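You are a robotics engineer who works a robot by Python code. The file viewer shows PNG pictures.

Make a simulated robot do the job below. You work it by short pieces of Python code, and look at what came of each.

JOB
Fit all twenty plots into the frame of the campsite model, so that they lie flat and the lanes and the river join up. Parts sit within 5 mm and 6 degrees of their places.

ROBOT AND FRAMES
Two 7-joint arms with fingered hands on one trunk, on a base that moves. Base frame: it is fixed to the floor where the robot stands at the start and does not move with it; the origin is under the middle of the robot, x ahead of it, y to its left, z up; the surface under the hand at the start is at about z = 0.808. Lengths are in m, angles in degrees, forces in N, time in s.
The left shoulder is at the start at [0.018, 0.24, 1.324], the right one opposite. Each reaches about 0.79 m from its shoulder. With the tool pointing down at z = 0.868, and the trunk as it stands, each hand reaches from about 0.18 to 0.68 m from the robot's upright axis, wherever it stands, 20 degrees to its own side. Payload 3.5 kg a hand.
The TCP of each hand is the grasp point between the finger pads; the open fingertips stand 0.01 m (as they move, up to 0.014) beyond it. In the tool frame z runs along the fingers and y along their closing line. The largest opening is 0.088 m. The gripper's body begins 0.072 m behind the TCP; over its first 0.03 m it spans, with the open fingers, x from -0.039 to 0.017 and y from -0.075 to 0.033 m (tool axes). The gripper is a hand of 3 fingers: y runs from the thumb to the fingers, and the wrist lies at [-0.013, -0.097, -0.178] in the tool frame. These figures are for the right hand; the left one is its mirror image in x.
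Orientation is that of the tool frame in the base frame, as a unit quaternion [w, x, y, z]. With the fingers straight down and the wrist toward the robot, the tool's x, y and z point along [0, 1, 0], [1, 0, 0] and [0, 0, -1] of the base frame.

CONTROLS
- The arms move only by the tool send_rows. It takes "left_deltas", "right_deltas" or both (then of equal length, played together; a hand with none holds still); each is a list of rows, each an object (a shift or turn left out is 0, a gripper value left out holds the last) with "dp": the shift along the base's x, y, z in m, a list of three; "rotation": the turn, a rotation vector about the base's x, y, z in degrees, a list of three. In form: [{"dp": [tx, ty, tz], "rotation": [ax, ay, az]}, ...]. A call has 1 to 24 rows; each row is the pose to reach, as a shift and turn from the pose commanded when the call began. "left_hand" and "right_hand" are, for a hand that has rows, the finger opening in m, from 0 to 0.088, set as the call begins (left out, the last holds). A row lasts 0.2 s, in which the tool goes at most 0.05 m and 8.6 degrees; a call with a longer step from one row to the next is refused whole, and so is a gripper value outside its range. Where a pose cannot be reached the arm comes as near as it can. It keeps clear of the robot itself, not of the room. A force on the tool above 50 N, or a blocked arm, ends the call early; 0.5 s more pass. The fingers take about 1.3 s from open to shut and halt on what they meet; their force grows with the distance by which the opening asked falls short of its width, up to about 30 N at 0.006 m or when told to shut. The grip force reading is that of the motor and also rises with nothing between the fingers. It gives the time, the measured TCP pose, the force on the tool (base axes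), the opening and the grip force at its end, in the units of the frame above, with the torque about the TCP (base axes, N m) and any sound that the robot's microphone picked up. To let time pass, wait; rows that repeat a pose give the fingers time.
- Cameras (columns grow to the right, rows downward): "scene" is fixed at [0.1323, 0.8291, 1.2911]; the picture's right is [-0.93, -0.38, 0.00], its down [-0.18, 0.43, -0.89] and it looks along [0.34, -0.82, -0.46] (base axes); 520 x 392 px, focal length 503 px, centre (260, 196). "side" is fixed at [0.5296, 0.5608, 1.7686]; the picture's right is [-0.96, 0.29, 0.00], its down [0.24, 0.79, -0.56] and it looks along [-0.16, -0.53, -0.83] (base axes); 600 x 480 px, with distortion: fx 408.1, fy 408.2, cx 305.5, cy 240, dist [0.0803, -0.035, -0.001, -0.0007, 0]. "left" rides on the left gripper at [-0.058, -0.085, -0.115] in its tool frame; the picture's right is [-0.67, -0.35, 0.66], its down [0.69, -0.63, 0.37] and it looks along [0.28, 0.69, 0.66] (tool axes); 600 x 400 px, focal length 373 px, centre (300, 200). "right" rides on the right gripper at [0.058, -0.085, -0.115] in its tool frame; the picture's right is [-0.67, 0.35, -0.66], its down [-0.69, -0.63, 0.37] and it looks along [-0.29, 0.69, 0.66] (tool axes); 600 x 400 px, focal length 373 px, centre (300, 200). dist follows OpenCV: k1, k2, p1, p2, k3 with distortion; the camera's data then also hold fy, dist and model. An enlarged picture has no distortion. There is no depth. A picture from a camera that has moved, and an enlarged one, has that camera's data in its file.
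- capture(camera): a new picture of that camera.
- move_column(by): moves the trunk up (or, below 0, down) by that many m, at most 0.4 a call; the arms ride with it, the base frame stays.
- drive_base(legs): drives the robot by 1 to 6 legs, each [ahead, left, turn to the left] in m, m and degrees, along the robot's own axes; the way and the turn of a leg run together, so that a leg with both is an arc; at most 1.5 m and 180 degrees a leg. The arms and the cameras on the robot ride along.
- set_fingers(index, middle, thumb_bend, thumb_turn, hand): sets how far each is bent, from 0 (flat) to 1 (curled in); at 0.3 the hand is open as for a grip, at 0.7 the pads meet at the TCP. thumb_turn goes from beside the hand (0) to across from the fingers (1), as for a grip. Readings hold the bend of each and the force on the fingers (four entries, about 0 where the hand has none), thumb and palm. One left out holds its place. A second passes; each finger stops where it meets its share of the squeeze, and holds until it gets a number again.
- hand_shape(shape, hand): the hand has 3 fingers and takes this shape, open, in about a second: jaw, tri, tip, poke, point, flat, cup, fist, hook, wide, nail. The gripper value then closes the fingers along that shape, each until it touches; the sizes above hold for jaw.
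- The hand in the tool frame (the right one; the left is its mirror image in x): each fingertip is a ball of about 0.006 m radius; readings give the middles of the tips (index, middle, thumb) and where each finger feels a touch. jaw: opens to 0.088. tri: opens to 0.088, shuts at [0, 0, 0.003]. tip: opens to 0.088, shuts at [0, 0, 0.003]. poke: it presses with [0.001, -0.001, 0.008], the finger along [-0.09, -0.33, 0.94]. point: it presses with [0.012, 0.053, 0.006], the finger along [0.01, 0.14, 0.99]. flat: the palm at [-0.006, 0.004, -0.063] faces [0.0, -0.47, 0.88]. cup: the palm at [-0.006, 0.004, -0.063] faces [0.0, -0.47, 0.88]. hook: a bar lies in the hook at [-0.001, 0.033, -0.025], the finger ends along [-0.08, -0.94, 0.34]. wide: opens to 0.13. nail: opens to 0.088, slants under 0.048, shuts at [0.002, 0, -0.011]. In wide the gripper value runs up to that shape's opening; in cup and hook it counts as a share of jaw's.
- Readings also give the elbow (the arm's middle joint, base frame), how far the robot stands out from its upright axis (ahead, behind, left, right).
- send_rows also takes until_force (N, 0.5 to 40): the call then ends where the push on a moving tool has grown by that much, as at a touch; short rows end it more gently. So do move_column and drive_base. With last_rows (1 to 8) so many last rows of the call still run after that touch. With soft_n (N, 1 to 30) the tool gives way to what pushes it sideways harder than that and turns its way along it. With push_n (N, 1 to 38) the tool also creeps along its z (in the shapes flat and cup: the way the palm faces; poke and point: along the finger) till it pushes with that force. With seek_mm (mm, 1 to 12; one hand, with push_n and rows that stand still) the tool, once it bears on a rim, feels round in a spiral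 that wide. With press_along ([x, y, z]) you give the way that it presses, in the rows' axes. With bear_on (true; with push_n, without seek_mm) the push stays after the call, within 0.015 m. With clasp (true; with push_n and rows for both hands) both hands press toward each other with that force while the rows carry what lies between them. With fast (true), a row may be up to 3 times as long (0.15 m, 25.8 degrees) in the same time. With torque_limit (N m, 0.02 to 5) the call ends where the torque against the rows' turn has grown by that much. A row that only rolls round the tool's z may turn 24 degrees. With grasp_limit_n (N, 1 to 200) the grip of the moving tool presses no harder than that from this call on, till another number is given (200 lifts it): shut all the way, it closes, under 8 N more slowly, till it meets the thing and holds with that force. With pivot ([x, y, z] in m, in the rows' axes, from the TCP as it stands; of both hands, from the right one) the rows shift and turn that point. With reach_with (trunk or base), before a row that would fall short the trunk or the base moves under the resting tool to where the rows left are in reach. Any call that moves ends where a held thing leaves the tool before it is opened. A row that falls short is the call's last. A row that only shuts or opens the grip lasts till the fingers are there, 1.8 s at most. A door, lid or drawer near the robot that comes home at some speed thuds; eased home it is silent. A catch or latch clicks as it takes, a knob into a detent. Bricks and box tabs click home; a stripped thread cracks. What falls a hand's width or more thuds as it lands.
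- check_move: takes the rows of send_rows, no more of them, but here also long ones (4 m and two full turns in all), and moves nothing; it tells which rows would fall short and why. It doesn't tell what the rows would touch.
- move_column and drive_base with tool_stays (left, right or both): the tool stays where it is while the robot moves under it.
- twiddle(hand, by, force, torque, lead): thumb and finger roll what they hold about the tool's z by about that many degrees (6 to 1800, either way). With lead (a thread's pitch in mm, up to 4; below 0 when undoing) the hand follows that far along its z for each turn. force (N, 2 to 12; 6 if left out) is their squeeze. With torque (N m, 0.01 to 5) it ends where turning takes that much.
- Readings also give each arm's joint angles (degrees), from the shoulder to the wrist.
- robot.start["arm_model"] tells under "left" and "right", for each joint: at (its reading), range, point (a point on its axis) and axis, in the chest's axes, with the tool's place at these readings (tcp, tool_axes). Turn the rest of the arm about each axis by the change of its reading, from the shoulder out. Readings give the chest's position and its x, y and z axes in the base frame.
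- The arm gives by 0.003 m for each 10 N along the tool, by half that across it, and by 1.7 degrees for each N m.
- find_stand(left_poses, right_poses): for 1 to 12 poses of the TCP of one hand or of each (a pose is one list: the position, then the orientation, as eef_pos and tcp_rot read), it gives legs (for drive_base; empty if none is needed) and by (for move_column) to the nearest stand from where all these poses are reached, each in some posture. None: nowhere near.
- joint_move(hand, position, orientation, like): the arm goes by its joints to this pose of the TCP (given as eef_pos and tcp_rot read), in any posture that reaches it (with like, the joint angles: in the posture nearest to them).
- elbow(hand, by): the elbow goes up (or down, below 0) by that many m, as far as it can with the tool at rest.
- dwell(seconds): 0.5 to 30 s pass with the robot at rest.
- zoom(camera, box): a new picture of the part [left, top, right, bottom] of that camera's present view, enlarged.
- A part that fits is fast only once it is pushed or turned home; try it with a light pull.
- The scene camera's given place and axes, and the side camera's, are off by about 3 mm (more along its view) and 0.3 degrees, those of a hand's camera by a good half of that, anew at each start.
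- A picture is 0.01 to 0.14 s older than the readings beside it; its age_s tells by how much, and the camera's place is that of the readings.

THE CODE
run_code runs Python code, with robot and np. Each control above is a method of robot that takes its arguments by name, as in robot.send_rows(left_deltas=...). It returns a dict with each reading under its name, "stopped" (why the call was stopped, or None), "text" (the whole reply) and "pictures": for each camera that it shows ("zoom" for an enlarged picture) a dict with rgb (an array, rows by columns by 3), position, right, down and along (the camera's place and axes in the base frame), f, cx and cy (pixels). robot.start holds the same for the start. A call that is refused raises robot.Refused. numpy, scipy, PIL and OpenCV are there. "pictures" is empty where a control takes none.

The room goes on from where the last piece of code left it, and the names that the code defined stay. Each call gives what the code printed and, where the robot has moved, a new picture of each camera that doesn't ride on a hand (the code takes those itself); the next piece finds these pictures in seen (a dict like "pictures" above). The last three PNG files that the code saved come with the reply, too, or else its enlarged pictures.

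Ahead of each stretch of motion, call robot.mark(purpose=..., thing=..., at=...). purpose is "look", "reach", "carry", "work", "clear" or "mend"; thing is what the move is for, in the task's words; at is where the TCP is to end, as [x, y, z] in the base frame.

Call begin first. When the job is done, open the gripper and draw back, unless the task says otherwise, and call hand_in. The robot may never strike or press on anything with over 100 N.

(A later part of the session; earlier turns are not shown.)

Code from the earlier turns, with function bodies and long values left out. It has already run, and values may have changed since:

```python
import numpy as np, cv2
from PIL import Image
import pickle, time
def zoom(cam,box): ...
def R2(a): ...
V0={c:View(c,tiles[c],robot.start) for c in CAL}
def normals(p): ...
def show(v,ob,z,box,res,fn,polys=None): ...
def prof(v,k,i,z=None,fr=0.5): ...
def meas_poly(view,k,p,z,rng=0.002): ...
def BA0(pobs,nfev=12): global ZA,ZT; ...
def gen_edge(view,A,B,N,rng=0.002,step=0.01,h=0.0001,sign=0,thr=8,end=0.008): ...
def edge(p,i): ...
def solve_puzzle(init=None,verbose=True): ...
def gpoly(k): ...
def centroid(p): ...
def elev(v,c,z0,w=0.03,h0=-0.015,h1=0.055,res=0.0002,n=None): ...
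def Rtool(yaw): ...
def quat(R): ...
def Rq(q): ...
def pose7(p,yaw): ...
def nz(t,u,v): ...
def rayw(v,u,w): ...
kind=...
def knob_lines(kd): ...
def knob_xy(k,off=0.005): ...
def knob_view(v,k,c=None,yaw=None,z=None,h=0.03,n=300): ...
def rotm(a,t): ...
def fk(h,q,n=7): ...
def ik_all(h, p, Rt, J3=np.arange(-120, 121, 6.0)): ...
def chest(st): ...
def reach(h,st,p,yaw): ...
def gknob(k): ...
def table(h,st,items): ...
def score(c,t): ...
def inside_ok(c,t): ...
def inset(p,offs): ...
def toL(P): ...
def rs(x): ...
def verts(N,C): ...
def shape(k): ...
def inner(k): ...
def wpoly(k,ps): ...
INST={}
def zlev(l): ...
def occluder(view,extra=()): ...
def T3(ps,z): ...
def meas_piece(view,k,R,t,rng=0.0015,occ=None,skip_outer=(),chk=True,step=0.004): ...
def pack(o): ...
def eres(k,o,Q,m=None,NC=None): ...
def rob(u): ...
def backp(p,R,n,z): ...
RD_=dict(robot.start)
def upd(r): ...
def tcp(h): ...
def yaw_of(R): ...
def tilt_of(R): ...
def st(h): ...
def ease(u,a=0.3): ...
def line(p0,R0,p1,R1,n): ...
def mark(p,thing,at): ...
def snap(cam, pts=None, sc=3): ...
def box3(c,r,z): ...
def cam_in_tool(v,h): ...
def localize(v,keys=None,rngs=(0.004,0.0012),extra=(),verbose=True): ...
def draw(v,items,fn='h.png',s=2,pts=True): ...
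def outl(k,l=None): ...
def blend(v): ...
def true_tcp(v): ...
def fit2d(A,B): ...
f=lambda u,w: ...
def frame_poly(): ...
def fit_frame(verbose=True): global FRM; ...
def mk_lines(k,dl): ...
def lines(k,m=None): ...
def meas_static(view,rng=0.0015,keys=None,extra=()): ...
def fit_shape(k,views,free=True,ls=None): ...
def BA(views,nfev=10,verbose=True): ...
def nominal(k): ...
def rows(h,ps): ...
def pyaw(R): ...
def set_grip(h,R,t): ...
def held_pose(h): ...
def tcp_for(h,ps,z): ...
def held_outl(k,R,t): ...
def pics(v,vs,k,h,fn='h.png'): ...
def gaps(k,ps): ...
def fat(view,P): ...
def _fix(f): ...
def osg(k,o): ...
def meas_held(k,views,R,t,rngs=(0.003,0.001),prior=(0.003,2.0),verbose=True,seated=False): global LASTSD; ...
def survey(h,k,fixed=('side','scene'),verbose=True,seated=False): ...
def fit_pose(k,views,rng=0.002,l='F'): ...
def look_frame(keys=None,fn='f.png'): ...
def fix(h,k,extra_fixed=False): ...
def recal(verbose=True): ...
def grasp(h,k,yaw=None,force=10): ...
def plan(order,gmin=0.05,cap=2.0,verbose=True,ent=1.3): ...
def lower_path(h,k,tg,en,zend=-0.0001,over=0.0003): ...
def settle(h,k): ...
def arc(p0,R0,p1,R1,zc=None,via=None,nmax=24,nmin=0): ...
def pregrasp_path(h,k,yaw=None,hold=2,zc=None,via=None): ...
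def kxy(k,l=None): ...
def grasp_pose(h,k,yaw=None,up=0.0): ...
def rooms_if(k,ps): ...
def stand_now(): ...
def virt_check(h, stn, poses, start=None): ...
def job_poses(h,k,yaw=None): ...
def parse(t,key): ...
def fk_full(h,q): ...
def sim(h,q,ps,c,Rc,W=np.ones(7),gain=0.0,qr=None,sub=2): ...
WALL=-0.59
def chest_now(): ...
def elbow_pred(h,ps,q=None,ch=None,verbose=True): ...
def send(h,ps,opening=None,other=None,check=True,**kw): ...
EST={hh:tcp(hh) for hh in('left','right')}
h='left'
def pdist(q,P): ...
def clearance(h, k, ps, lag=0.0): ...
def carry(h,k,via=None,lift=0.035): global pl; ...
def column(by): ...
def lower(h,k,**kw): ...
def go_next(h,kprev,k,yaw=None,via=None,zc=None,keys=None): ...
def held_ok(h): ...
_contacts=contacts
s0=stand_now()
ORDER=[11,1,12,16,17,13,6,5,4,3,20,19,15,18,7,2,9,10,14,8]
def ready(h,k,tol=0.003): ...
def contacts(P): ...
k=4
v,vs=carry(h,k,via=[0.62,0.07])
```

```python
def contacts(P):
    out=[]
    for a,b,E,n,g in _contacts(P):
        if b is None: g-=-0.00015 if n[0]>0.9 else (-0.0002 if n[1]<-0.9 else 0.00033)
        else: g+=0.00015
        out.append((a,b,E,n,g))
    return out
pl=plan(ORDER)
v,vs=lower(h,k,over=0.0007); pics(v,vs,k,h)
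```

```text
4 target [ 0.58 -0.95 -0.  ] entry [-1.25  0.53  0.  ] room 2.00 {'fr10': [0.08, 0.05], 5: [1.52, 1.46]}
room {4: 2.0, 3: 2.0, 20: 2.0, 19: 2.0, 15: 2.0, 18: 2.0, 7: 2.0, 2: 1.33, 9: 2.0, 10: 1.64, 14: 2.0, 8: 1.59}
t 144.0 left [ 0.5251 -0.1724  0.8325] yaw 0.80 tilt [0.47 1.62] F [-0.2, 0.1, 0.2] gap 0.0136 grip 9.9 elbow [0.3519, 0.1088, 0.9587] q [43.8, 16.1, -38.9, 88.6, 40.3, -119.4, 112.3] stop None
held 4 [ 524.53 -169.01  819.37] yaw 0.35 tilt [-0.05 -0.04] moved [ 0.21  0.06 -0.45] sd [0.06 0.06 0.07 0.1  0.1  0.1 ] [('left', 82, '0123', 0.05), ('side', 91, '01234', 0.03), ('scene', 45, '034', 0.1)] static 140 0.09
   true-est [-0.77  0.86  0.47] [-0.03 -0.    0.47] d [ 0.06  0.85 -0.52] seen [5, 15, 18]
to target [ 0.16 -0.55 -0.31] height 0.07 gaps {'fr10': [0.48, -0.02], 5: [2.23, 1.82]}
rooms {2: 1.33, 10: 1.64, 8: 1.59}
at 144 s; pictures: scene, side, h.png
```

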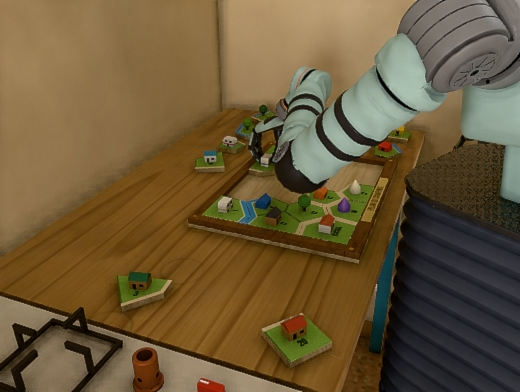

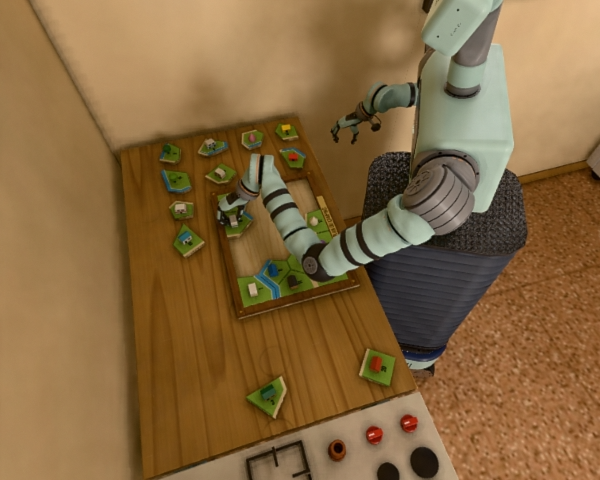

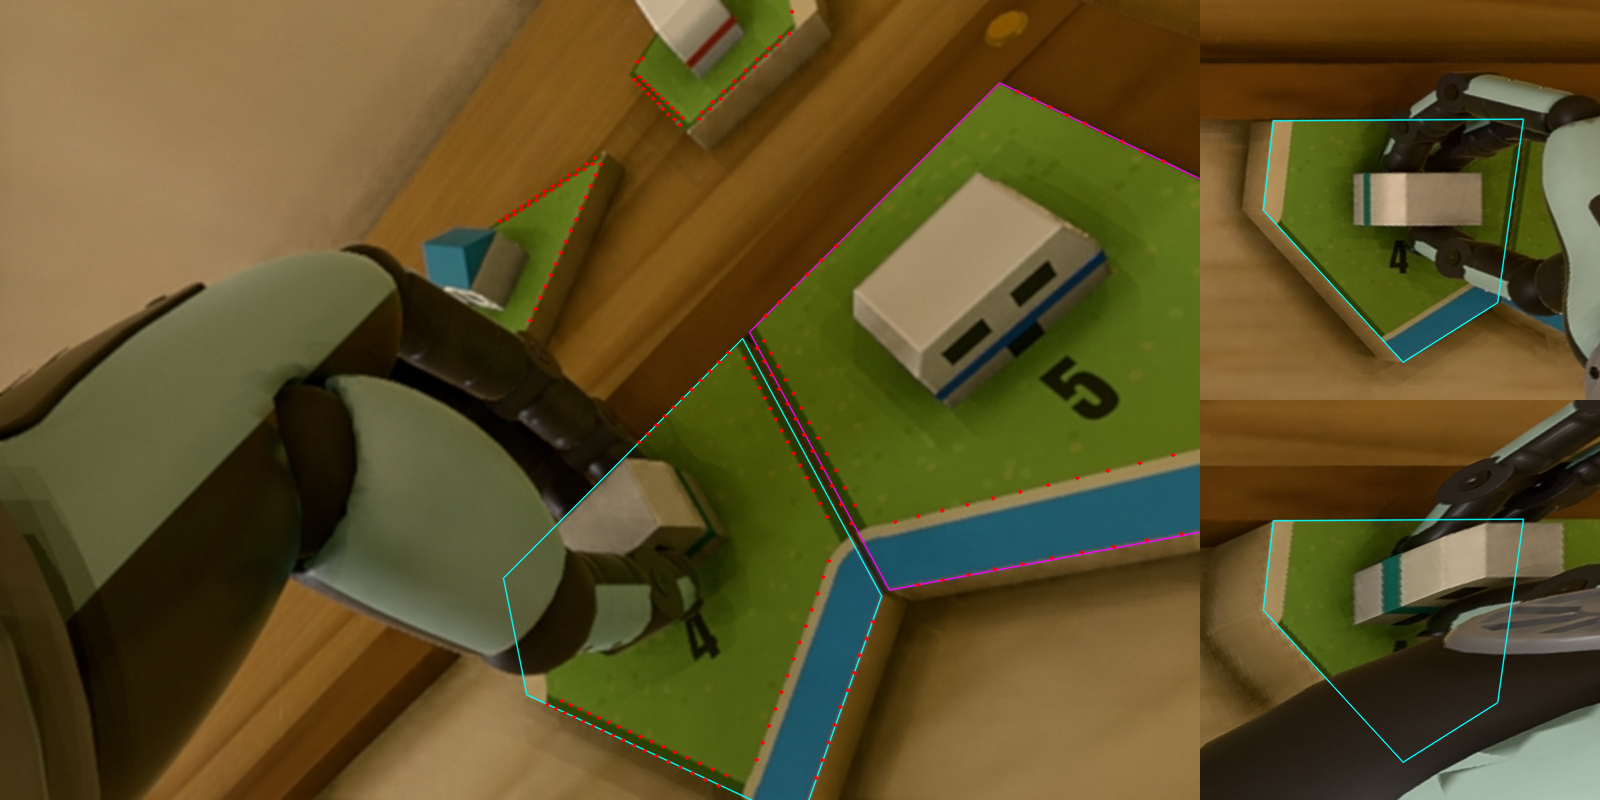

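```python
k=3; v=go_next(h,4,k)
v,vs=grasp(h,k); assert held_ok(h)
v,vs=carry(h,k,via=[0.57,0.11]); pics(v,vs,k,h); print(ready(h,k))
```

```text
elbow pred left end [0.25 0.44 1.08] q [-13  69  15  83 131 -83 -50] min y 0.101 min z over table 0.960
t 150.7 left [0.5399 0.3152 0.8604] yaw -76.90 tilt [-0.01  0.11] F [-0.5, 1.2, -0.2] gap 0.0358 grip 0.0 elbow [0.2438, 0.4412, 1.0689] q [-12.9, 67.0, 17.9, 84.2, 129.5, -86.3, -47.5] stop None
frame check  4:[ 0.04 -0.11 -0.05] n142 r0.07
{'fr10': [0.4, -0.03], 5: [2.11, 1.84]}
fix true-est [-0.02  0.1  -0.26] [-0.01  0.03 -0.27] d [-0.    0.41 -0.73] {1: (23, 0.08), 3: (61, 0.08), 15: (39, 0.13)}
t 152.0 left [0.5401 0.3145 0.8244] yaw -76.90 tilt [-0.01  0.11] F [-0.3, -0.2, 1.2] gap 0.0358 grip 0.1 elbow [0.2458, 0.4295, 1.0458] q [-10.0, 63.1, 14.7, 80.5, 126.1, -85.1, -51.3] stop None
t 153.3 left [0.54   0.3147 0.8248] yaw -76.90 tilt [-0.01  0.11] F [-0.1, 0.8, 0.6] gap 0.0163 grip 9.7 elbow [0.2461, 0.4318, 1.0477] q [-10.1, 63.2, 14.8, 80.6, 126.1, -85.1, -51.2] stop None
   fingers [5.3, 1.8, 0.1, 0.1, 7.3, 0.1] tips [[-5.1, 13.1, 4.2], [9.4, 12.9, 3.4], [0.3, -16.4, 2.9]] touch [[-0.0045, 0.0109, 0.0041], [0.0089, 0.0106, 0.0029], [-0.0001, -0.0121, 0.0033]]
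held 3 [541.26 318.24 811.33] yaw -76.57 tilt [ 0.13 -0.11] moved [-0.04  1.73 -0.13] sd [0.07 0.09 0.1  0.1  0.13 0.09] [('left', 85, '0123', 0.05), ('side', 36, '013', 0.05), ('scene', 110, '0123', 0.04)] static 42 0.16
   true-est [-0.03 -0.04 -0.14] [-0.1   0.08 -0.24] d [ 1.31  0.8  -0.6 ] seen [1, 15]
3 target [ 0.44 -0.89 -0.  ] entry [-1.25  0.99  0.  ] room 2.00 {'fr10': [0.21, 0.05], 4: [0.68, 0.81]}
room {3: 2.0, 20: 2.0, 19: 2.0, 15: 2.0, 18: 2.0, 7: 2.0, 2: 1.33, 9: 2.0, 10: 1.64, 14: 2.0, 8: 1.59}
   lift 0.035 clearance 18.0 mm to 1 18 rows
   elbow pred left end [0.36 0.2  0.96] q [  36   31  -36  106   49 -120  111] min y 0.198 min z over table 0.960
t 158.1 left [ 0.5328 -0.0814  0.8467] yaw -0.16 tilt [0.   0.32] F [0.1, 1.1, -0.6] gap 0.0156 grip 9.9 elbow [0.3541, 0.1978, 0.9558] q [34.7, 29.8, -33.9, 106.1, 47.7, -120.7, 109.9] stop None
held 3 [530.98 -80.   834.61] yaw -0.10 tilt [-0.04 -1.46] moved [-0.17  0.13 -0.22] sd [0.07 0.07 0.1  0.16 0.14 0.11] [('left', 83, '0123', 0.03), ('side', 79, '0123', 0.05), ('scene', 38, '03', 0.06)] static 119 0.11
   true-est [-0.18 -0.24 -0.38] [0.2  0.14 0.21] d [ 0.05  0.55 -0.77] seen [1, 4, 15]
to entry [ 0.27 -0.01] 0.13 height 15.32
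True
at 158 s; pictures: scene, side, h.png
```

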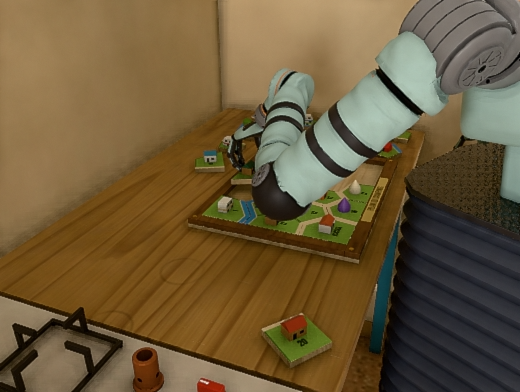

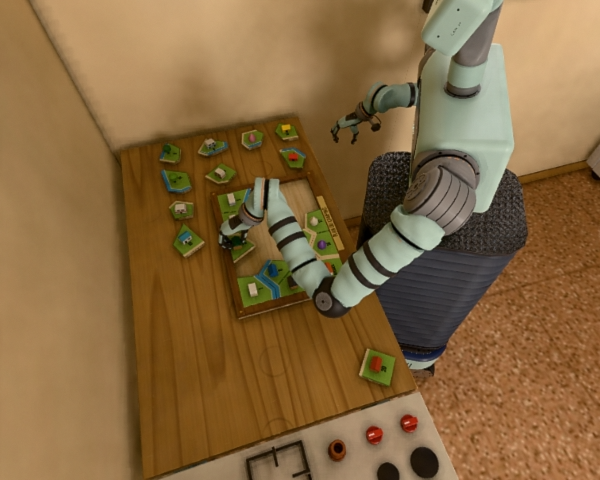

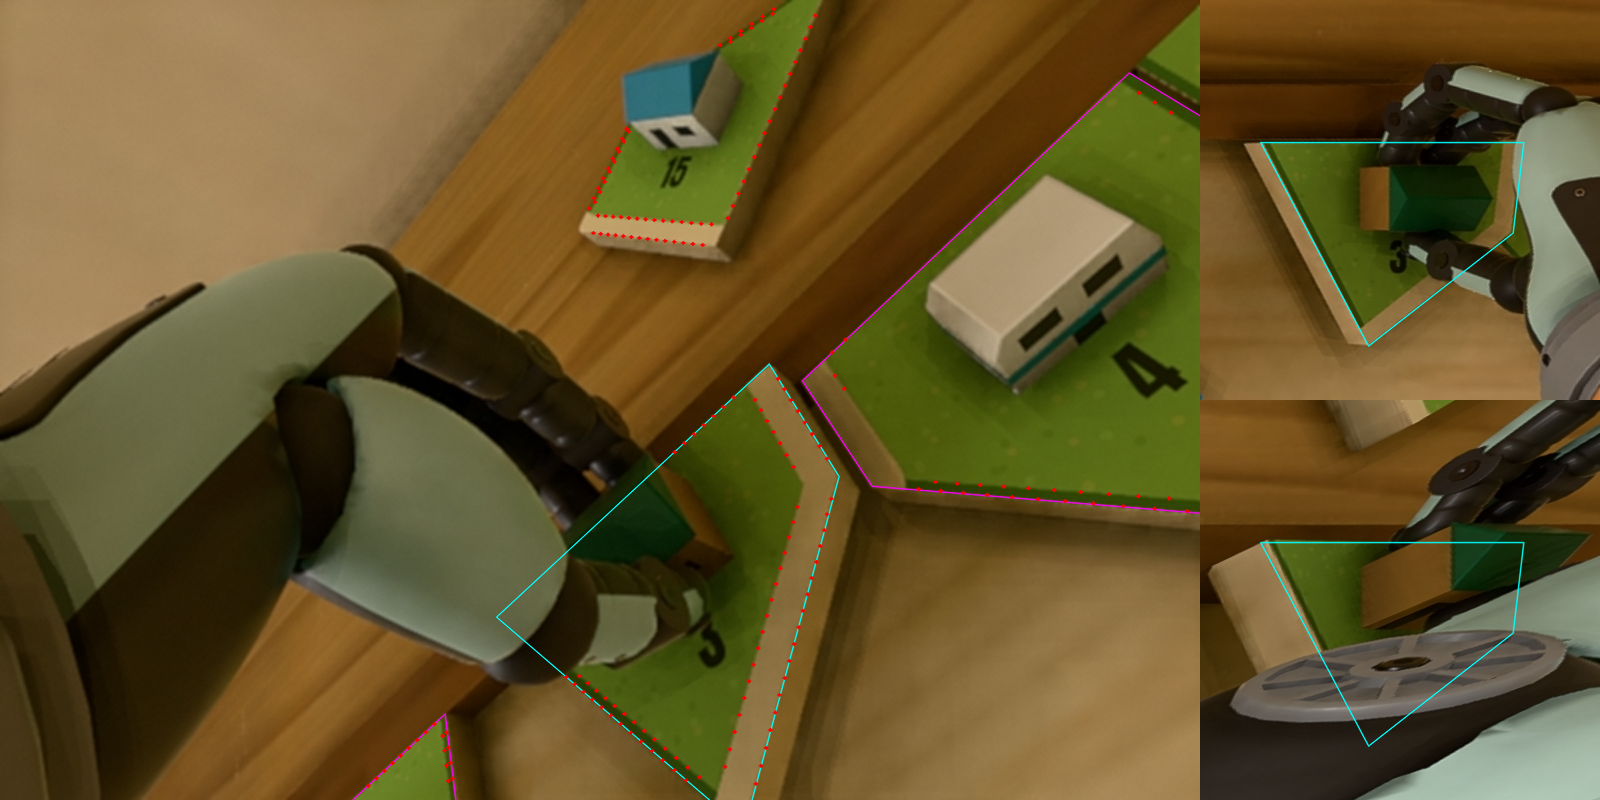

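```python
v,vs=lower(h,k,over=0.0007); pics(v,vs,k,h)
c0,Rc=chest_now(); q0=np.array(RD_['left_joint angles']); jp=job_poses('left',20)
for up in(0,0.05,0.10):
    for via in([0.46,0.15],):
        ch=(c0+[0,0,up],Rc); pa=arc(*EST[h],jp[1][0]+[0,0,0.036],jp[1][1],zc=0.89,via=via); o=sim(h,q0,pa+[jp[1]],*ch)
        print(up,'pick',o[-1].round(2),'J4max',o[:,3].max())
        for v2 in([0.46,0.04],[0.42,0.04]):
            o2=sim(h,o[-1,:7],arc(*jp[1],jp[4][0]+[0,0,0.016],jp[4][1],zc=0.89,via=v2)+[jp[4]],*ch); print('   place',o2[-1].round(2),'J4max',o2[:,3].max(),'J6min',o2[:,5].min())
    Q,E,D=reach('left',(s0[0],s0[1],s0[2],-0.14+up),jp[4][0],0); print(np.unique(np.c_[Q.round(),E.round(2)],axis=0))
```

```text
t 160.0 left [ 0.5347 -0.0833  0.8335] yaw -0.00 tilt [-0.32 -1.3 ] F [-0.6, 0.9, -0.8] gap 0.0149 grip 10.2 elbow [0.3509, 0.2036, 0.9566] q [33.9, 30.5, -34.9, 104.5, 45.2, -115.0, 108.7] stop None
held 3 [532.52 -80.91 819.53] yaw -0.28 tilt [ 0.69 -0.32] moved [-0.1   0.57 -0.1 ] sd [0.08 0.07 0.11 0.2  0.14 0.12] [('left', 75, '0123', 0.04), ('side', 78, '023', 0.07), ('scene', 39, '03', 0.07)] static 123 0.10
   true-est [-0.47 -0.02  0.53] [-0.13  0.29 -0.08] d [ 0.26  0.52 -0.16] seen [1, 4, 15]
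to target [-0.02 -0.1   0.32] height 0.24 gaps {'fr10': [-0.08, 0.27], 4: [0.64, 0.94]}
rooms {2: 1.33, 10: 1.61, 8: 1.6}
0 pick [-61.64  24.85  33.6  130.72  91.95 -55.85 -28.19  -0.06   0.39   1.08] J4max 142.02116400974415
   place [  30.03  -11.07  -49.67   93.07   28.01 -142.13  130.97    0.21    0.04    0.92] J4max 144.0 J6min -153.12090637958568
   place [  27.49  -13.17  -47.76   92.94   21.71 -138.88  125.5     0.2     0.03    0.91] J4max 144.0 J6min -149.31362847682618
[[  34.     -7.    -54.     87.     40.   -141.    139.      0.24    0.04    0.94]
 [  41.     -3.    -60.     88.     53.   -144.    150.      0.27    0.04    0.96]
 [  48.      0.    -66.     88.     63.   -143.    158.      0.3     0.04    0.98]
 [  54.      3.    -72.     88.     71.   -140.    163.      0.32    0.03    1.01]
 [  61.      5.    -78.     88.     76.   -136.    167.      0.34    0.02    1.03]]
0.05 pick [-66.    64.67   6.67 122.67   0.43  -3.13  51.91   0.08   0.48   1.22] J4max 142.1146984643966
   place [  31.64   -6.94  -55.11   86.57   27.14 -131.69  133.21    0.23    0.05    0.97] J4max 141.7216403256112 J6min -143.53379210532754
   place [  28.56   -9.13  -52.33   86.43   20.78 -129.06  127.84    0.21    0.05    0.96] J4max 142.485624982299 J6min -140.09995584838205
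[[  35.     -5.    -60.     80.     36.   -128.    138.      0.25    0.05    0.99]
 [  41.     -2.    -66.     81.     46.   -129.    146.      0.28    0.04    1.01]
 [  47.      0.    -72.     81.     54.   -129.    153.      0.3     0.04    1.03]
 [  53.      2.    -78.     81.     61.   -126.    158.      0.32    0.03    1.05]
 [  59.      3.    -84.     81.     67.   -123.    162.      0.33    0.02    1.07]
 [  65.      3.    -90.     81.     72.   -118.    165.      0.34    0.01    1.1 ]
 [  71.      3.    -96.     81.     76.   -113.    167.      0.34   -0.01    1.12]
 [  77.      2.   -102.     81.     80.   -106.    168.      0.35   -0.02    1.15]]
0.1 pick [-59.12  62.45  -4.38 114.01 -39.02  -2.71  87.77   0.08   0.48   1.24] J4max 129.40960277967622
   place [  30.68   -6.7   -57.43   77.97   19.88 -118.83  130.55    0.23    0.05    1.01] J4max 131.36493486525748 J6min -130.6244896207593
   place [  28.1    -8.39  -54.64   77.86   14.93 -117.01  126.59    0.21    0.05    1.01] J4max 135.37531102384847 J6min -128.1525033064356
[[  32.     -7.    -60.     71.     24.   -115.    132.      0.23    0.05    1.03]
 [  37.     -5.    -66.     71.     33.   -116.    138.      0.25    0.05    1.05]
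 [  42.     -3.    -72.     71.     41.   -116.    144.      0.27    0.04    1.06]
 [  47.     -1.    -78.     71.     48.   -115.    149.      0.29    0.03    1.08]
 [  52.     -0.    -84.     72.     55.   -113.    154.      0.3     0.02    1.09]
 [  58.     -0.    -90.     72.     61.   -111.    158.      0.31    0.01    1.11]
 [  63.     -0.    -96.     72.     66.   -107.    161.      0.32    0.      1.13]
 [  68.     -1.   -102.     71.     71.   -102.    163.      0.32   -0.01    1.15]
 [  73.     -3.   -108.     71.     75.    -97.    165.      0.32   -0.03    1.17]
 [  78.     -5.   -114.     71.     79.    -92.    167.      0.32   -0.04    1.19]
 [  83.     -7.   -120.     71.     84.    -85.    168.      0.31   -0.06    1.21]]
at 160 s; pictures: scene, side, h.png
```

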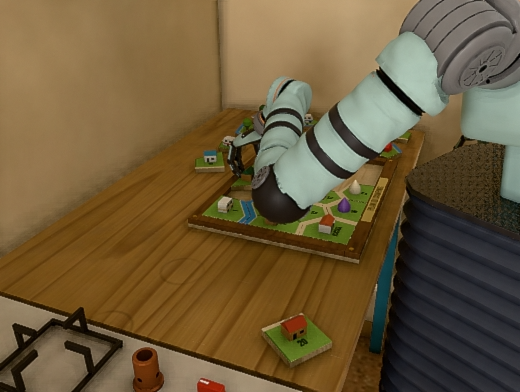

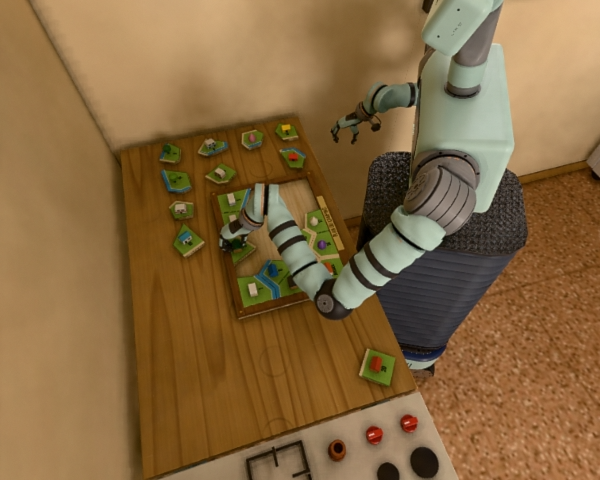

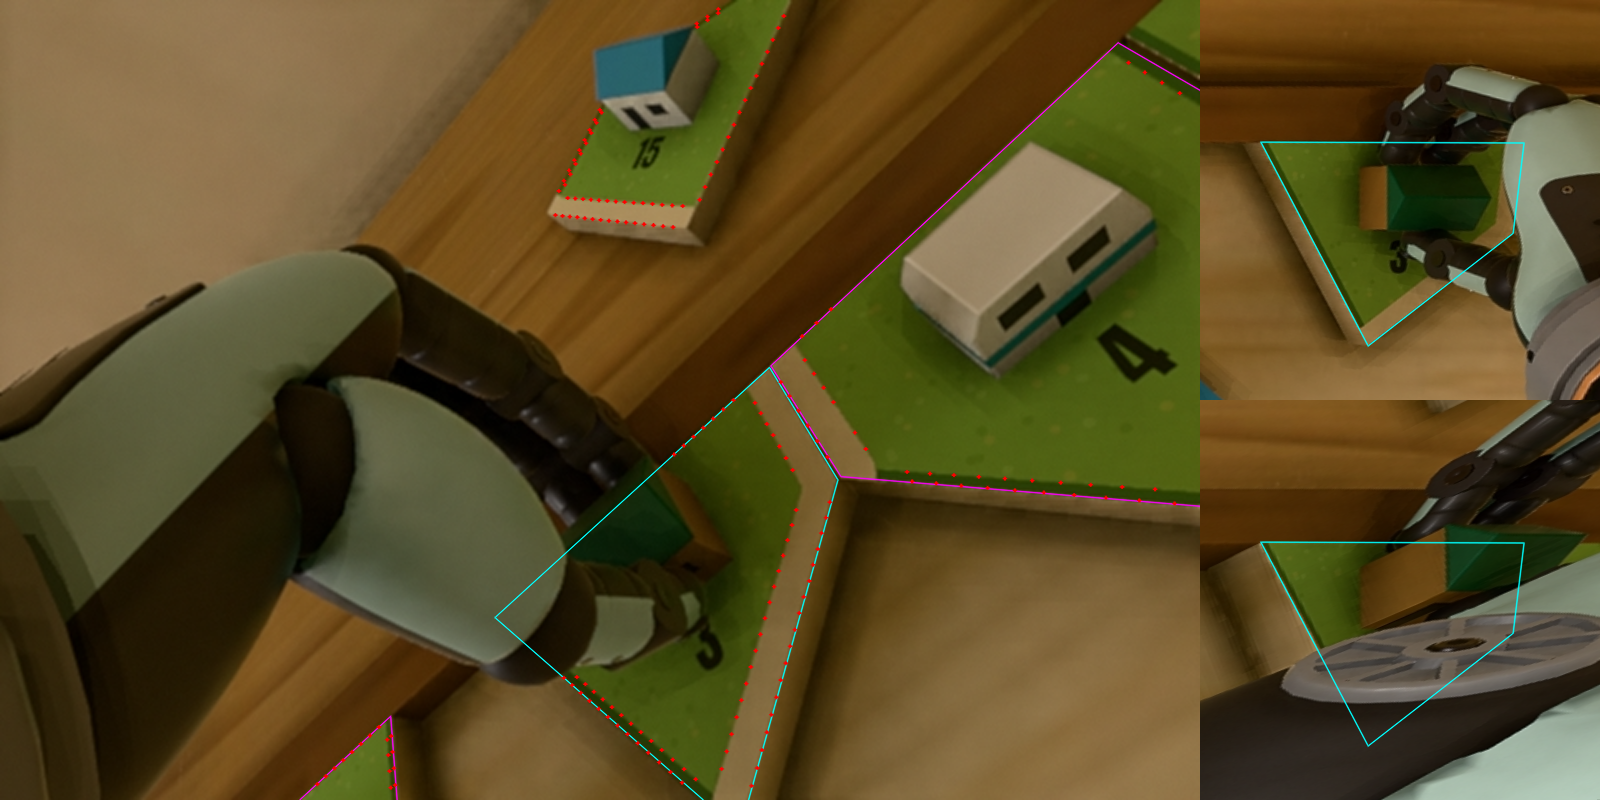

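```python
u=np.array([0,0,0.055])
def path20(via): return [(EST[h][0]+u,EST[h][1]),(np.array([0.46,0.15,0.89]),Rtool(-18)),jp[0],jp[1],jp[0],(np.r_[via[0],0.89],Rtool(-27)),(np.r_[via[1],0.89],Rtool(-12)),jp[3],jp[4]]
for stn in[s0[:3]+(-0.14,),s0[:3]+(-0.10,),s0[:3]+(-0.05,),(-0.04,-0.06,-27.6,-0.14),(-0.04,-0.06,-27.6,-0.08),(-0.06,-0.09,-27.6,-0.10)]:
    for via in([(0.42,0.2),(0.47,-0.05)],[(0.45,0.2),(0.55,-0.12)]):
        print(stn,via,virt_check(h,stn,path20(via))[:200])
```

```text
(0.0003, -0.0156, -27.6, -0.14) [(0.42, 0.2), (0.47, -0.05)] left hand would fall short: row 8 (row 8: the arm would meet the robot's body; short by 0.025 m and 1.0 degrees; another posture of the arm reaches the last pose; with reach_with the robot looks for a
(0.0003, -0.0156, -27.6, -0.14) [(0.45, 0.2), (0.55, -0.12)] left hand would fall short: row 8 (row 8: the arm would meet the robot's body; short by 0.028 m and 1.0 degrees; another posture of the arm reaches the last pose; with reach_with the robot looks for a
(0.0003, -0.0156, -27.6, -0.1) [(0.42, 0.2), (0.47, -0.05)] left hand would fall short: row 8 (row 8: the arm would meet the robot's body; short by 0.02 m and 1.0 degrees; another posture of the arm reaches the last pose; with reach_with the robot looks for a 
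(0.0003, -0.0156, -27.6, -0.1) [(0.45, 0.2), (0.55, -0.12)] left hand would fall short: row 8 (row 8: the arm would meet the robot's body; short by 0.006 m and 0.0 degrees; another posture of the arm reaches the last pose; with reach_with the robot looks for a
(0.0003, -0.0156, -27.6, -0.05) [(0.42, 0.2), (0.47, -0.05)] every row is in reach
(0.0003, -0.0156, -27.6, -0.05) [(0.45, 0.2), (0.55, -0.12)] every row is in reach
(-0.04, -0.06, -27.6, -0.14) [(0.42, 0.2), (0.47, -0.05)] every row is in reach
(-0.04, -0.06, -27.6, -0.14) [(0.45, 0.2), (0.55, -0.12)] every row is in reach
(-0.04, -0.06, -27.6, -0.08) [(0.42, 0.2), (0.47, -0.05)] every row is in reach
(-0.04, -0.06, -27.6, -0.08) [(0.45, 0.2), (0.55, -0.12)] every row is in reach
(-0.06, -0.09, -27.6, -0.1) [(0.42, 0.2), (0.47, -0.05)] every row is in reach
(-0.06, -0.09, -27.6, -0.1) [(0.45, 0.2), (0.55, -0.12)] every row is in reach
at 160 s; pictures: scene, side
```

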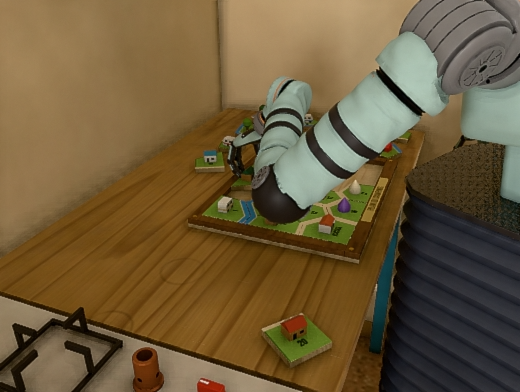

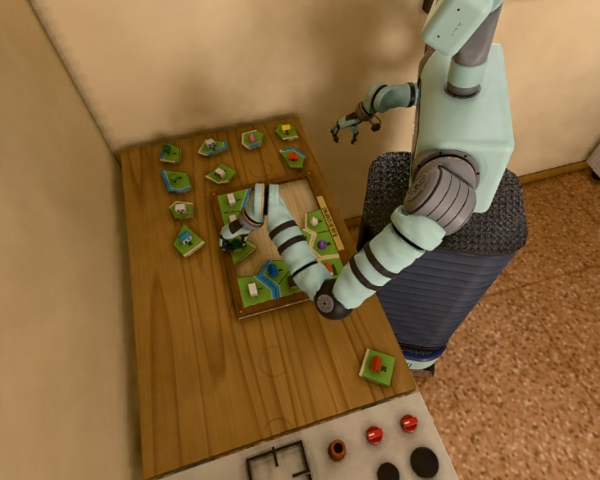

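```python
def table2(stn,items):
    print(stn)
    for j,y in items:
        ps=job_poses('right',j,y); s=''
        for p,R in(ps[1],ps[4]):
            Q,E,D=reach('right',stn,p,yaw_of(R)); ok=(E[:,1]>-0.48)&((E[:,2]>0.915)|(E[:,0]<0.15))&(Q[:,1]>-3)&(Q[:,3]<141)&(Q[:,5]<-25); Q=Q[ok];E=E[ok]
            s+=' | yaw %4.0f D %.3f '%(yaw_of(R),D)+('J3 %4.0f..%4.0f ez %.2f..%.2f J7 %4.0f..%4.0f'%(Q[:,2].min(),Q[:,2].max(),E[:,2].min(),E[:,2].max(),Q[:,6].min(),Q[:,6].max()) if len(Q) else 'NONE'+' '*38)
        print('%2d'%j,s)
items=[(19,None),(7,-10),(2,None),(9,None),(14,None),(15,None),(18,None),(10,5),(8,-20)]
for stn in((0,-0.06,27,-0.02),(0,-0.06,27,-0.15),(0,-0.08,27,-0.13)): table2(stn,items)
```

```text
(0, -0.06, 27, -0.02)
19  | yaw   38 D 0.483 J3    6.. 120 ez 1.02..1.10 J7  -81.. -25 | yaw    0 D 0.316 J3 -102.. -12 ez 1.05..1.15 J7   48.. 166
 7  | yaw  -10 D 0.417 J3   24.. 120 ez 1.01..1.09 J7  -51..  26 | yaw  -95 D 0.531 J3 -120.. -48 ez 1.08..1.22 J7 -150..-129
 2  | yaw   71 D 0.393 J3   24..  48 ez 1.03..1.09 J7  -61.. -57 | yaw    0 D 0.476 J3 -120.. -12 ez 1.01..1.24 J7   69.. 152
 9  | yaw  -70 D 0.499 J3 -120.. 120 ez 1.02..1.26 J7   21.. 160 | yaw    0 D 0.414 J3 -120..   0 ez 1.00..1.24 J7   50.. 159
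14  | yaw  -92 D 0.367 J3   12..  36 ez 1.03..1.10 J7  110.. 146 | yaw    0 D 0.346 J3 -114..  -6 ez 1.02..1.21 J7   51.. 166
15  | yaw  -60 D 0.599 NONE                                       | yaw    0 D 0.337 J3 -120..   6 ez 1.03..1.24 J7   36.. 167
18  | yaw   81 D 0.620 NONE                                       | yaw    0 D 0.351 J3 -108.. -18 ez 1.02..1.17 J7   65.. 168
10  | yaw    5 D 0.550 J3  -42.. 120 ez 1.06..1.16 J7  -61..  30 | yaw  -30 D 0.378 J3  -84..   0 ez 1.00..1.19 J7   83.. 167
 8  | yaw  -20 D 0.581 J3  -48.. 120 ez 1.11..1.17 J7  -33..  35 | yaw   -2 D 0.375 J3 -114.. -12 ez 1.00..1.22 J7   65.. 166
(0, -0.06, 27, -0.15)
19  | yaw   38 D 0.414 J3   30.. 120 ez 0.92..1.05 J7  -73..  -5 | yaw    0 D 0.201 NONE                                      
 7  | yaw  -10 D 0.335 J3   42.. 120 ez 0.87..0.97 J7  -37..  31 | yaw  -95 D 0.472 J3 -120.. -72 ez 1.07..1.21 J7 -143..-101
 2  | yaw   71 D 0.304 J3   42..  60 ez 0.89..0.96 J7  -34..  -9 | yaw    0 D 0.408 J3 -120.. -24 ez 0.92..1.21 J7   94.. 150
 9  | yaw  -70 D 0.434 J3   24.. 120 ez 0.92..1.06 J7    6.. 115 | yaw    0 D 0.334 J3 -120.. -24 ez 0.93..1.21 J7  100.. 154
14  | yaw  -92 D 0.270 J3   30..  48 ez 0.90..0.98 J7  110.. 147 | yaw    0 D 0.245 J3  -18..  -6 ez 0.88..0.92 J7   64..  94
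15  | yaw  -60 D 0.545 J3 -120..  36 ez 0.97..1.17 J7  101.. 154 | yaw    0 D 0.233 NONE                                      
18  | yaw   81 D 0.568 J3 -120.. 120 ez 1.01..1.16 J7  -88.. -48 | yaw    0 D 0.252 J3  -54.. -18 ez 0.88..0.99 J7   69.. 142
10  | yaw    5 D 0.494 J3  -78.. 120 ez 0.94..1.18 J7  -58..  53 | yaw  -30 D 0.294 J3  -72..   6 ez 0.87..1.13 J7   81.. 169
 8  | yaw  -20 D 0.529 J3  -90.. 120 ez 0.97..1.18 J7  -40..  64 | yaw   -2 D 0.289 J3 -120.. -12 ez 0.87..1.21 J7   77.. 168
(0, -0.08, 27, -0.13)
19  | yaw   38 D 0.415 J3   24.. 120 ez 0.92..1.06 J7  -74..  -5 | yaw    0 D 0.226 NONE                                      
 7  | yaw  -10 D 0.333 J3   42.. 120 ez 0.90..0.97 J7  -39..  28 | yaw  -95 D 0.492 J3 -120.. -72 ez 1.07..1.21 J7 -145..-107
 2  | yaw   71 D 0.303 J3   36..  54 ez 0.91..0.98 J7  -37.. -22 | yaw    0 D 0.428 J3 -120.. -18 ez 0.92..1.22 J7   83.. 151
 9  | yaw  -70 D 0.435 J3   18.. 120 ez 0.92..1.07 J7   10.. 120 | yaw    0 D 0.353 J3 -120.. -18 ez 0.92..1.22 J7   87.. 156
14  | yaw  -92 D 0.273 J3   24..  36 ez 0.93..0.99 J7  123.. 151 | yaw    0 D 0.266 J3 -114..  -6 ez 0.90..1.17 J7   54.. 167
15  | yaw  -60 D 0.559 J3 -120..  36 ez 1.00..1.17 J7  105.. 153 | yaw    0 D 0.248 J3   -6..   6 ez 0.91..0.95 J7   46..  76
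18  | yaw   81 D 0.572 J3 -120.. 120 ez 1.02..1.16 J7  -89.. -51 | yaw    0 D 0.276 J3  -90.. -24 ez 0.90..1.09 J7   80.. 166
10  | yaw    5 D 0.496 J3    0.. 120 ez 0.95..1.10 J7  -58..  35 | yaw  -30 D 0.311 J3  -66..   0 ez 0.89..1.10 J7   88.. 169
 8  | yaw  -20 D 0.527 J3   12.. 120 ez 0.98..1.09 J7  -40..  45 | yaw   -2 D 0.310 J3 -114.. -12 ez 0.89..1.20 J7   69.. 168
at 160 s; pictures: none, as the robot has not moved
```

```python
def nfeas(stn,p,R):
    Q,E,D=reach('left',stn,p,yaw_of(R))
    if D>0.578 or not len(Q): return 0,D,Q
    ok=((E[:,2]>0.93)|(E[:,0]<0.15))&(Q[:,1]>2)&(Q[:,3]<139)&(Q[:,5]<-30)&(Q[:,5]>-150)&(np.abs(Q[:,6])<155)&(np.abs(Q[:,4])<150)&(Q[:,0]>-58)&(E[:,1]>-0.45)
    return len(np.unique(Q[ok,2])),D,Q[ok]
def options(j):
    y=INST[(j,'T')][2]
    return [y,y-90] if kind[j] not in('tree','bell') else ([-20,-45] if j!=8 else [-30,-60])
def eval_stand(stn,js=(20,19,15,18,7,2,9,10,14,8)):
    out={}
    for j in js:
        best=None
        for io,y in enumerate(options(j)):
            ps=job_poses('left',j,y); a=nfeas(stn,*ps[1])[0] if j!=20 else 9
            n=min(a,nfeas(stn,*ps[4])[0],nfeas(stn,*ps[3])[0]) if a else 0
            if n>=3 and best is None: best=(io,n)
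        out[j]=best
    return out
t0=time.time()
for hd,bx in((-45,-0.02),(-60,-0.015),(-75,0.0),(-90,0.03)):
    for by in(-0.08,-0.14,-0.2):
        for dz in(-0.10,-0.02):
            stn=(bx,by,hd,dz); o=eval_stand(stn); rh=np.array([bx,by])+R2(hd)@np.array([0.31,-0.33])
            print(stn,'right tip y %.2f'%rh[1],' '.join('%d%s'%(j,'' if not q[0] else '*') for j,q in o.items() if q),'| no:',[j for j,q in o.items() if not q])
print(time.time()-t0)
```

```text
(-0.02, -0.08, -45, -0.1) right tip y -0.53 20* 19* 18* 7* 2* | no: [15, 9, 10, 14, 8]
(-0.02, -0.08, -45, -0.02) right tip y -0.53 20 19* 15 2* | no: [18, 7, 9, 10, 14, 8]
(-0.02, -0.14, -45, -0.1) right tip y -0.59 20* 18* 7 2 14 | no: [19, 15, 9, 10, 8]
(-0.02, -0.14, -45, -0.02) right tip y -0.59 20 19* 15 18* 7* 2* 14 | no: [9, 10, 8]
(-0.02, -0.2, -45, -0.1) right tip y -0.65 18* 7 2 9 10 14* | no: [20, 19, 15, 8]
(-0.02, -0.2, -45, -0.02) right tip y -0.65 20 19 15 18* 7 2 14 | no: [9, 10, 8]
(-0.015, -0.08, -60, -0.1) right tip y -0.51 20 7 2 10 | no: [19, 15, 18, 9, 14, 8]
(-0.015, -0.08, -60, -0.02) right tip y -0.51 20 19* 15 18* 7 2 14 | no: [9, 10, 8]
(-0.015, -0.14, -60, -0.1) right tip y -0.57 7 2 9 10 14* | no: [20, 19, 15, 18, 8]
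(-0.015, -0.14, -60, -0.02) right tip y -0.57 20 19 15 18* 7 2 9 10 14 | no: [8]
(-0.015, -0.2, -60, -0.1) right tip y -0.63 7 2* 10 14* | no: [20, 19, 15, 18, 9, 8]
(-0.015, -0.2, -60, -0.02) right tip y -0.63 20 19* 15 18* 7 2 9 10 14 | no: [8]
(0.0, -0.08, -75, -0.1) right tip y -0.46 15 10* | no: [20, 19, 18, 7, 2, 9, 14, 8]
(0.0, -0.08, -75, -0.02) right tip y -0.46 20 19 15 18* 7 2 9 10 14 | no: [8]
(0.0, -0.14, -75, -0.1) right tip y -0.52 2* 10* | no: [20, 19, 15, 18, 7, 9, 14, 8]
(0.0, -0.14, -75, -0.02) right tip y -0.52 20 19* 15 18* 7* 2* 9 10 14 | no: [8]
(0.0, -0.2, -75, -0.1) right tip y -0.58 18* 2 14* | no: [20, 19, 15, 7, 9, 10, 8]
(0.0, -0.2, -75, -0.02) right tip y -0.58 20* 19* 15 18* 7* 2 10 14* | no: [9, 8]
(0.03, -0.08, -90, -0.1) right tip y -0.39 2 | no: [20, 19, 15, 18, 7, 9, 10, 14, 8]
(0.03, -0.08, -90, -0.02) right tip y -0.39 20 15 18* 2 9 10 14 | no: [19, 7, 8]
(0.03, -0.14, -90, -0.1) right tip y -0.45 18* 2 | no: [20, 19, 15, 7, 9, 10, 14, 8]
(0.03, -0.14, -90, -0.02) right tip y -0.45 19* 15 18* 2 9 10 14* | no: [20, 7, 8]
(0.03, -0.2, -90, -0.1) right tip y -0.51 2 | no: [20, 19, 15, 18, 7, 9, 10, 14, 8]
(0.03, -0.2, -90, -0.02) right tip y -0.51 20* 19* 18* 2 9 14* 8 | no: [15, 7, 10]
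29.810198545455933
at 160 s; pictures: none, as the robot has not moved
```

```python
w=snap('right'); Image.fromarray(w.full['rgb']).resize((1200,800),Image.LANCZOS).save('s1.png'); print(w.p0,w.R0[:,2])
z=zoom('scene',[300,200,480,392]); Image.fromarray(z['rgb']).resize((z['rgb'].shape[1]*2,z['rgb'].shape[0]*2)).save('s2.png')
z=zoom('side',[350,250,500,400]); Image.fromarray(z['rgb']).save('s3.png')
```

```text
[ 0.04   -0.3439  0.8947] [ 0.4802 -0.5742 -0.6631]
at 160 s; pictures: s1.png, s2.png, s3.png
```

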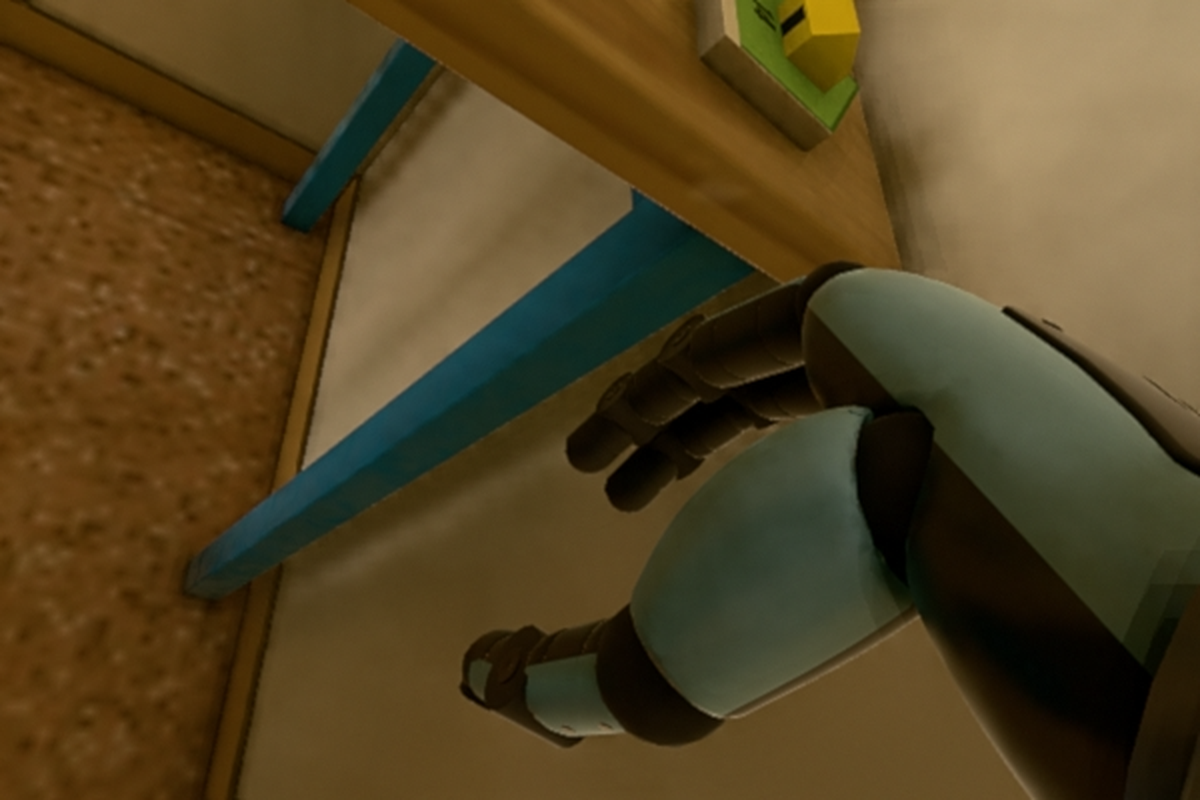

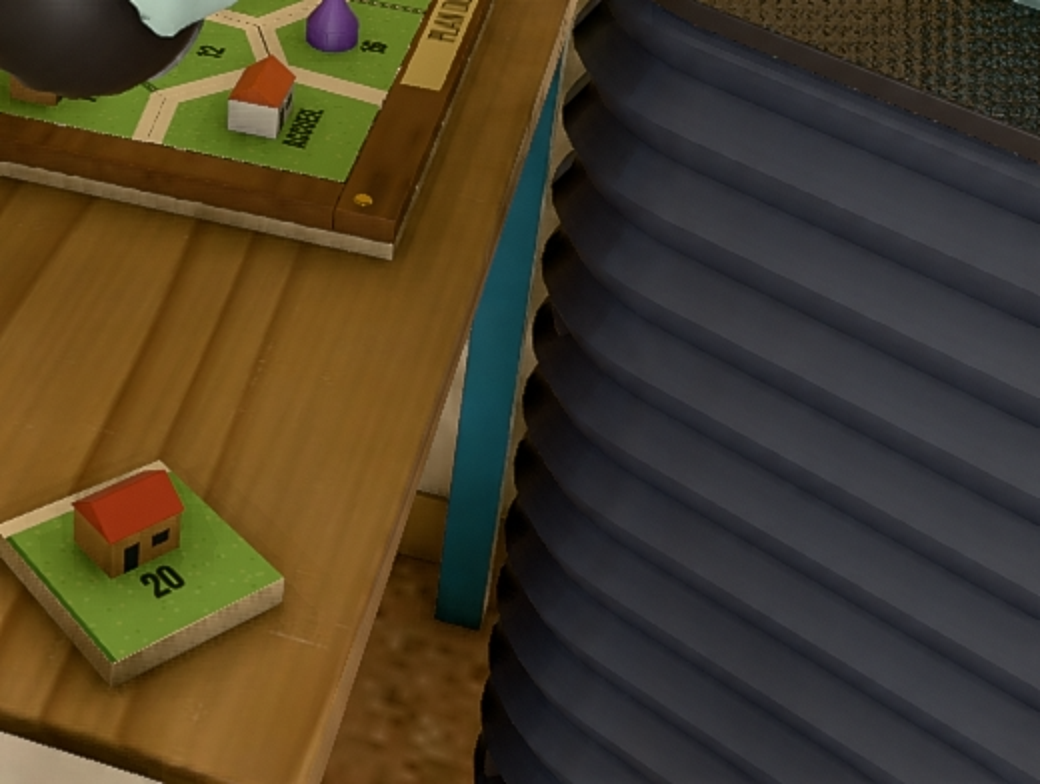

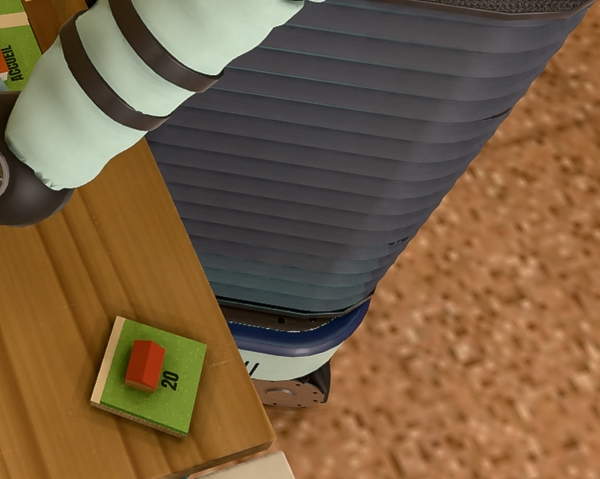

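```python
z=zoom('side',[380,0,600,220]); Image.fromarray(z['rgb']).resize((z['rgb'].shape[1]*2,z['rgb'].shape[0]*2)).save('s1.png')
p,Rr=V0['side'].pose()
for u,w_ in((424,10),(445,10),(595,175),(590,160)):
    n=cv2.undistortPoints(np.array([[[u,w_]]],float),np.array([[408.1,0,305.5],[0,408.2,240],[0,0,1]]),np.array([0.0803,-0.035,-0.001,-0.0007,0]))[0,0]; d=Rr@np.r_[n,1]
    print((u,w_),'on wall',p+d*((WALL-p[1])/d[1]),'on floor',p+d*(-p[2]/d[2]))
def seq_sim(stn,q0,start,jobs,verbose=True):
    ch=chest(stn); q=q0; cur=start
    for j,y in jobs:
        jp=job_poses('left',j,y); s='%2d'%j
        for nm,goal_,hv in(('pick',jp[1],0.036),('place',jp[4],0.016)):
            if j==20 and nm=='pick': continue
            pa=arc(*cur,goal_[0]+[0,0,hv],goal_[1],zc=0.885)+[goal_]; o=sim('left',q,pa,*ch); q=o[-1,:7]; cur=goal_
            e=np.linalg.norm(ch[1]@fk_full('left',q)[0]+ch[0]-goal_[0])
            s+=' | %s q %s J4max %.0f J6 %.0f..%.0f |J7| %.0f ez %.2f ey %.2f err %.3f'%(nm,q.round().astype(int),o[:,3].max(),o[:,5].min(),o[:,5].max(),np.abs(o[:,6]).max(),o[:,9].min(),o[:,8].min(),e)
        print(s)
for stn in((-0.015,-0.115,-72,-0.02),(-0.015,-0.125,-62,-0.02)):
    print(stn)
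    for j in(20,19,15,18,7,2,9,10,14,8):
        for y in options(j)[:2]:
            ps=job_poses('left',j,y); ps=ps[3:] if j==20 else ps
            if j==20 and y<-90: continue
            print('  ',j,round(y),[round(nfeas(stn,*q)[1],3) for q in(ps[1],ps[-2])],virt_check('left',stn,ps)[:150])
```

```text
(424, 10) on wall [-0.1999 -0.59    1.0912] on floor [-1.3734 -2.4411  0.    ]
(445, 10) on wall [-0.2748 -0.59    1.0789] on floor [-1.5315 -2.3877  0.    ]
(595, 175) on wall [-1.622 -0.59  -0.099] on floor [-1.508  -0.5291  0.    ]
(590, 160) on wall [-1.476  -0.59    0.0689] on floor [-1.5572 -0.6366 -0.    ]
(-0.015, -0.115, -72, -0.02)
   20 -35 [np.float64(0.344), np.float64(0.344)] every row is in reach
   19 38 [np.float64(0.523), np.float64(0.314)] every row is in reach
   19 -52 [np.float64(0.458), np.float64(0.312)] every row is in reach
   15 -60 [np.float64(0.506), np.float64(0.353)] every row is in reach
   15 -150 [np.float64(0.616), np.float64(0.357)] left hand would fall short: row 2, 3 (row 2: the arm is stretched; short by 0.035 m and 0.0 degrees; another posture of the arm reaches the last pose;
   18 81 [np.float64(0.594), np.float64(0.302)] every row is in reach
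   18 -9 [np.float64(0.495), np.float64(0.333)] every row is in reach
   7 -20 [np.float64(0.507), np.float64(0.402)] every row is in reach
   7 -45 [np.float64(0.487), np.float64(0.419)] every row is in reach
   2 71 [np.float64(0.505), np.float64(0.358)] left hand would fall short: row 1, 2, 3, 4 (row 1: the arm would meet the robot's body; short by 0.075 m and 48.0 degrees; another posture of the arm 
   2 -19 [np.float64(0.409), np.float64(0.444)] every row is in reach
   9 -70 [np.float64(0.549), np.float64(0.34)] every row is in reach
   9 -160 [np.float64(0.663), np.float64(0.401)] left hand would fall short: row 1, 2, 3 (row 1: the arm is stretched; short by 0.017 m and 8.0 degrees; another posture of the arm reaches the last po
   10 -20 [np.float64(0.541), np.float64(0.345)] every row is in reach
   10 -45 [np.float64(0.543), np.float64(0.365)] every row is in reach
   14 -92 [np.float64(0.472), np.float64(0.323)] every row is in reach
   14 -182 [np.float64(0.576), np.float64(0.346)] every row is in reach
   8 -30 [np.float64(0.615), np.float64(0.306)] every row is in reach
   8 -60 [np.float64(0.621), np.float64(0.316)] left hand would fall short: row 2 (row 2: the arm is stretched; short by 0.014 m and 0.0 degrees; another posture of the arm reaches the last pose; wi
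(-0.015, -0.125, -62, -0.02)
   20 -35 [np.float64(0.36), np.float64(0.36)] every row is in reach
   19 38 [np.float64(0.55), np.float64(0.326)] every row is in reach
   19 -52 [np.float64(0.481), np.float64(0.321)] every row is in reach
   15 -60 [np.float64(0.518), np.float64(0.372)] every row is in reach
   15 -150 [np.float64(0.631), np.float64(0.372)] left hand would fall short: row 2, 3 (row 2: the arm is stretched; short by 0.056 m and 0.0 degrees; another posture of the arm reaches the last pose;
   18 81 [np.float64(0.619), np.float64(0.311)] left hand would fall short: row 2 (row 2: the arm is stretched; short by 0.008 m and 0.0 degrees; another posture of the arm reaches the last pose; wi
   18 -9 [np.float64(0.515), np.float64(0.338)] every row is in reach
   7 -20 [np.float64(0.533), np.float64(0.403)] every row is in reach
   7 -45 [np.float64(0.513), np.float64(0.424)] every row is in reach
   2 71 [np.float64(0.53), np.float64(0.363)] left hand would fall short: row 1, 2, 3, 4 (row 1: the arm would meet the robot's body; short by 0.066 m and 43.0 degrees; another posture of the arm 
   2 -19 [np.float64(0.43), np.float64(0.446)] every row is in reach
   9 -70 [np.float64(0.576), np.float64(0.352)] every row is in reach
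   9 -160 [np.float64(0.691), np.float64(0.408)] left hand would fall short: row 1, 2, 3, 4 (row 1: the arm is stretched; short by 0.026 m and 19.0 degrees; another posture of the arm reaches the las
   10 -20 [np.float64(0.565), np.float64(0.359)] every row is in reach
   10 -45 [np.float64(0.566), np.float64(0.38)] every row is in reach
   14 -92 [np.float64(0.497), np.float64(0.338)] every row is in reach
   14 -182 [np.float64(0.604), np.float64(0.356)] every row is in reach
   8 -30 [np.float64(0.643), np.float64(0.315)] left hand would fall short: row 2, 3 (row 2: the arm is stretched; short by 0.049 m and 0.0 degrees; another posture of the arm reaches the last pose;
   8 -60 [np.float64(0.648), np.float64(0.322)] left hand would fall short: row 1, 2, 3 (row 1: the arm is stretched; short by 0.006 m and 1.0 degrees; another posture of the arm reaches the last po
at 160 s; pictures: scene, side, s1.png
```

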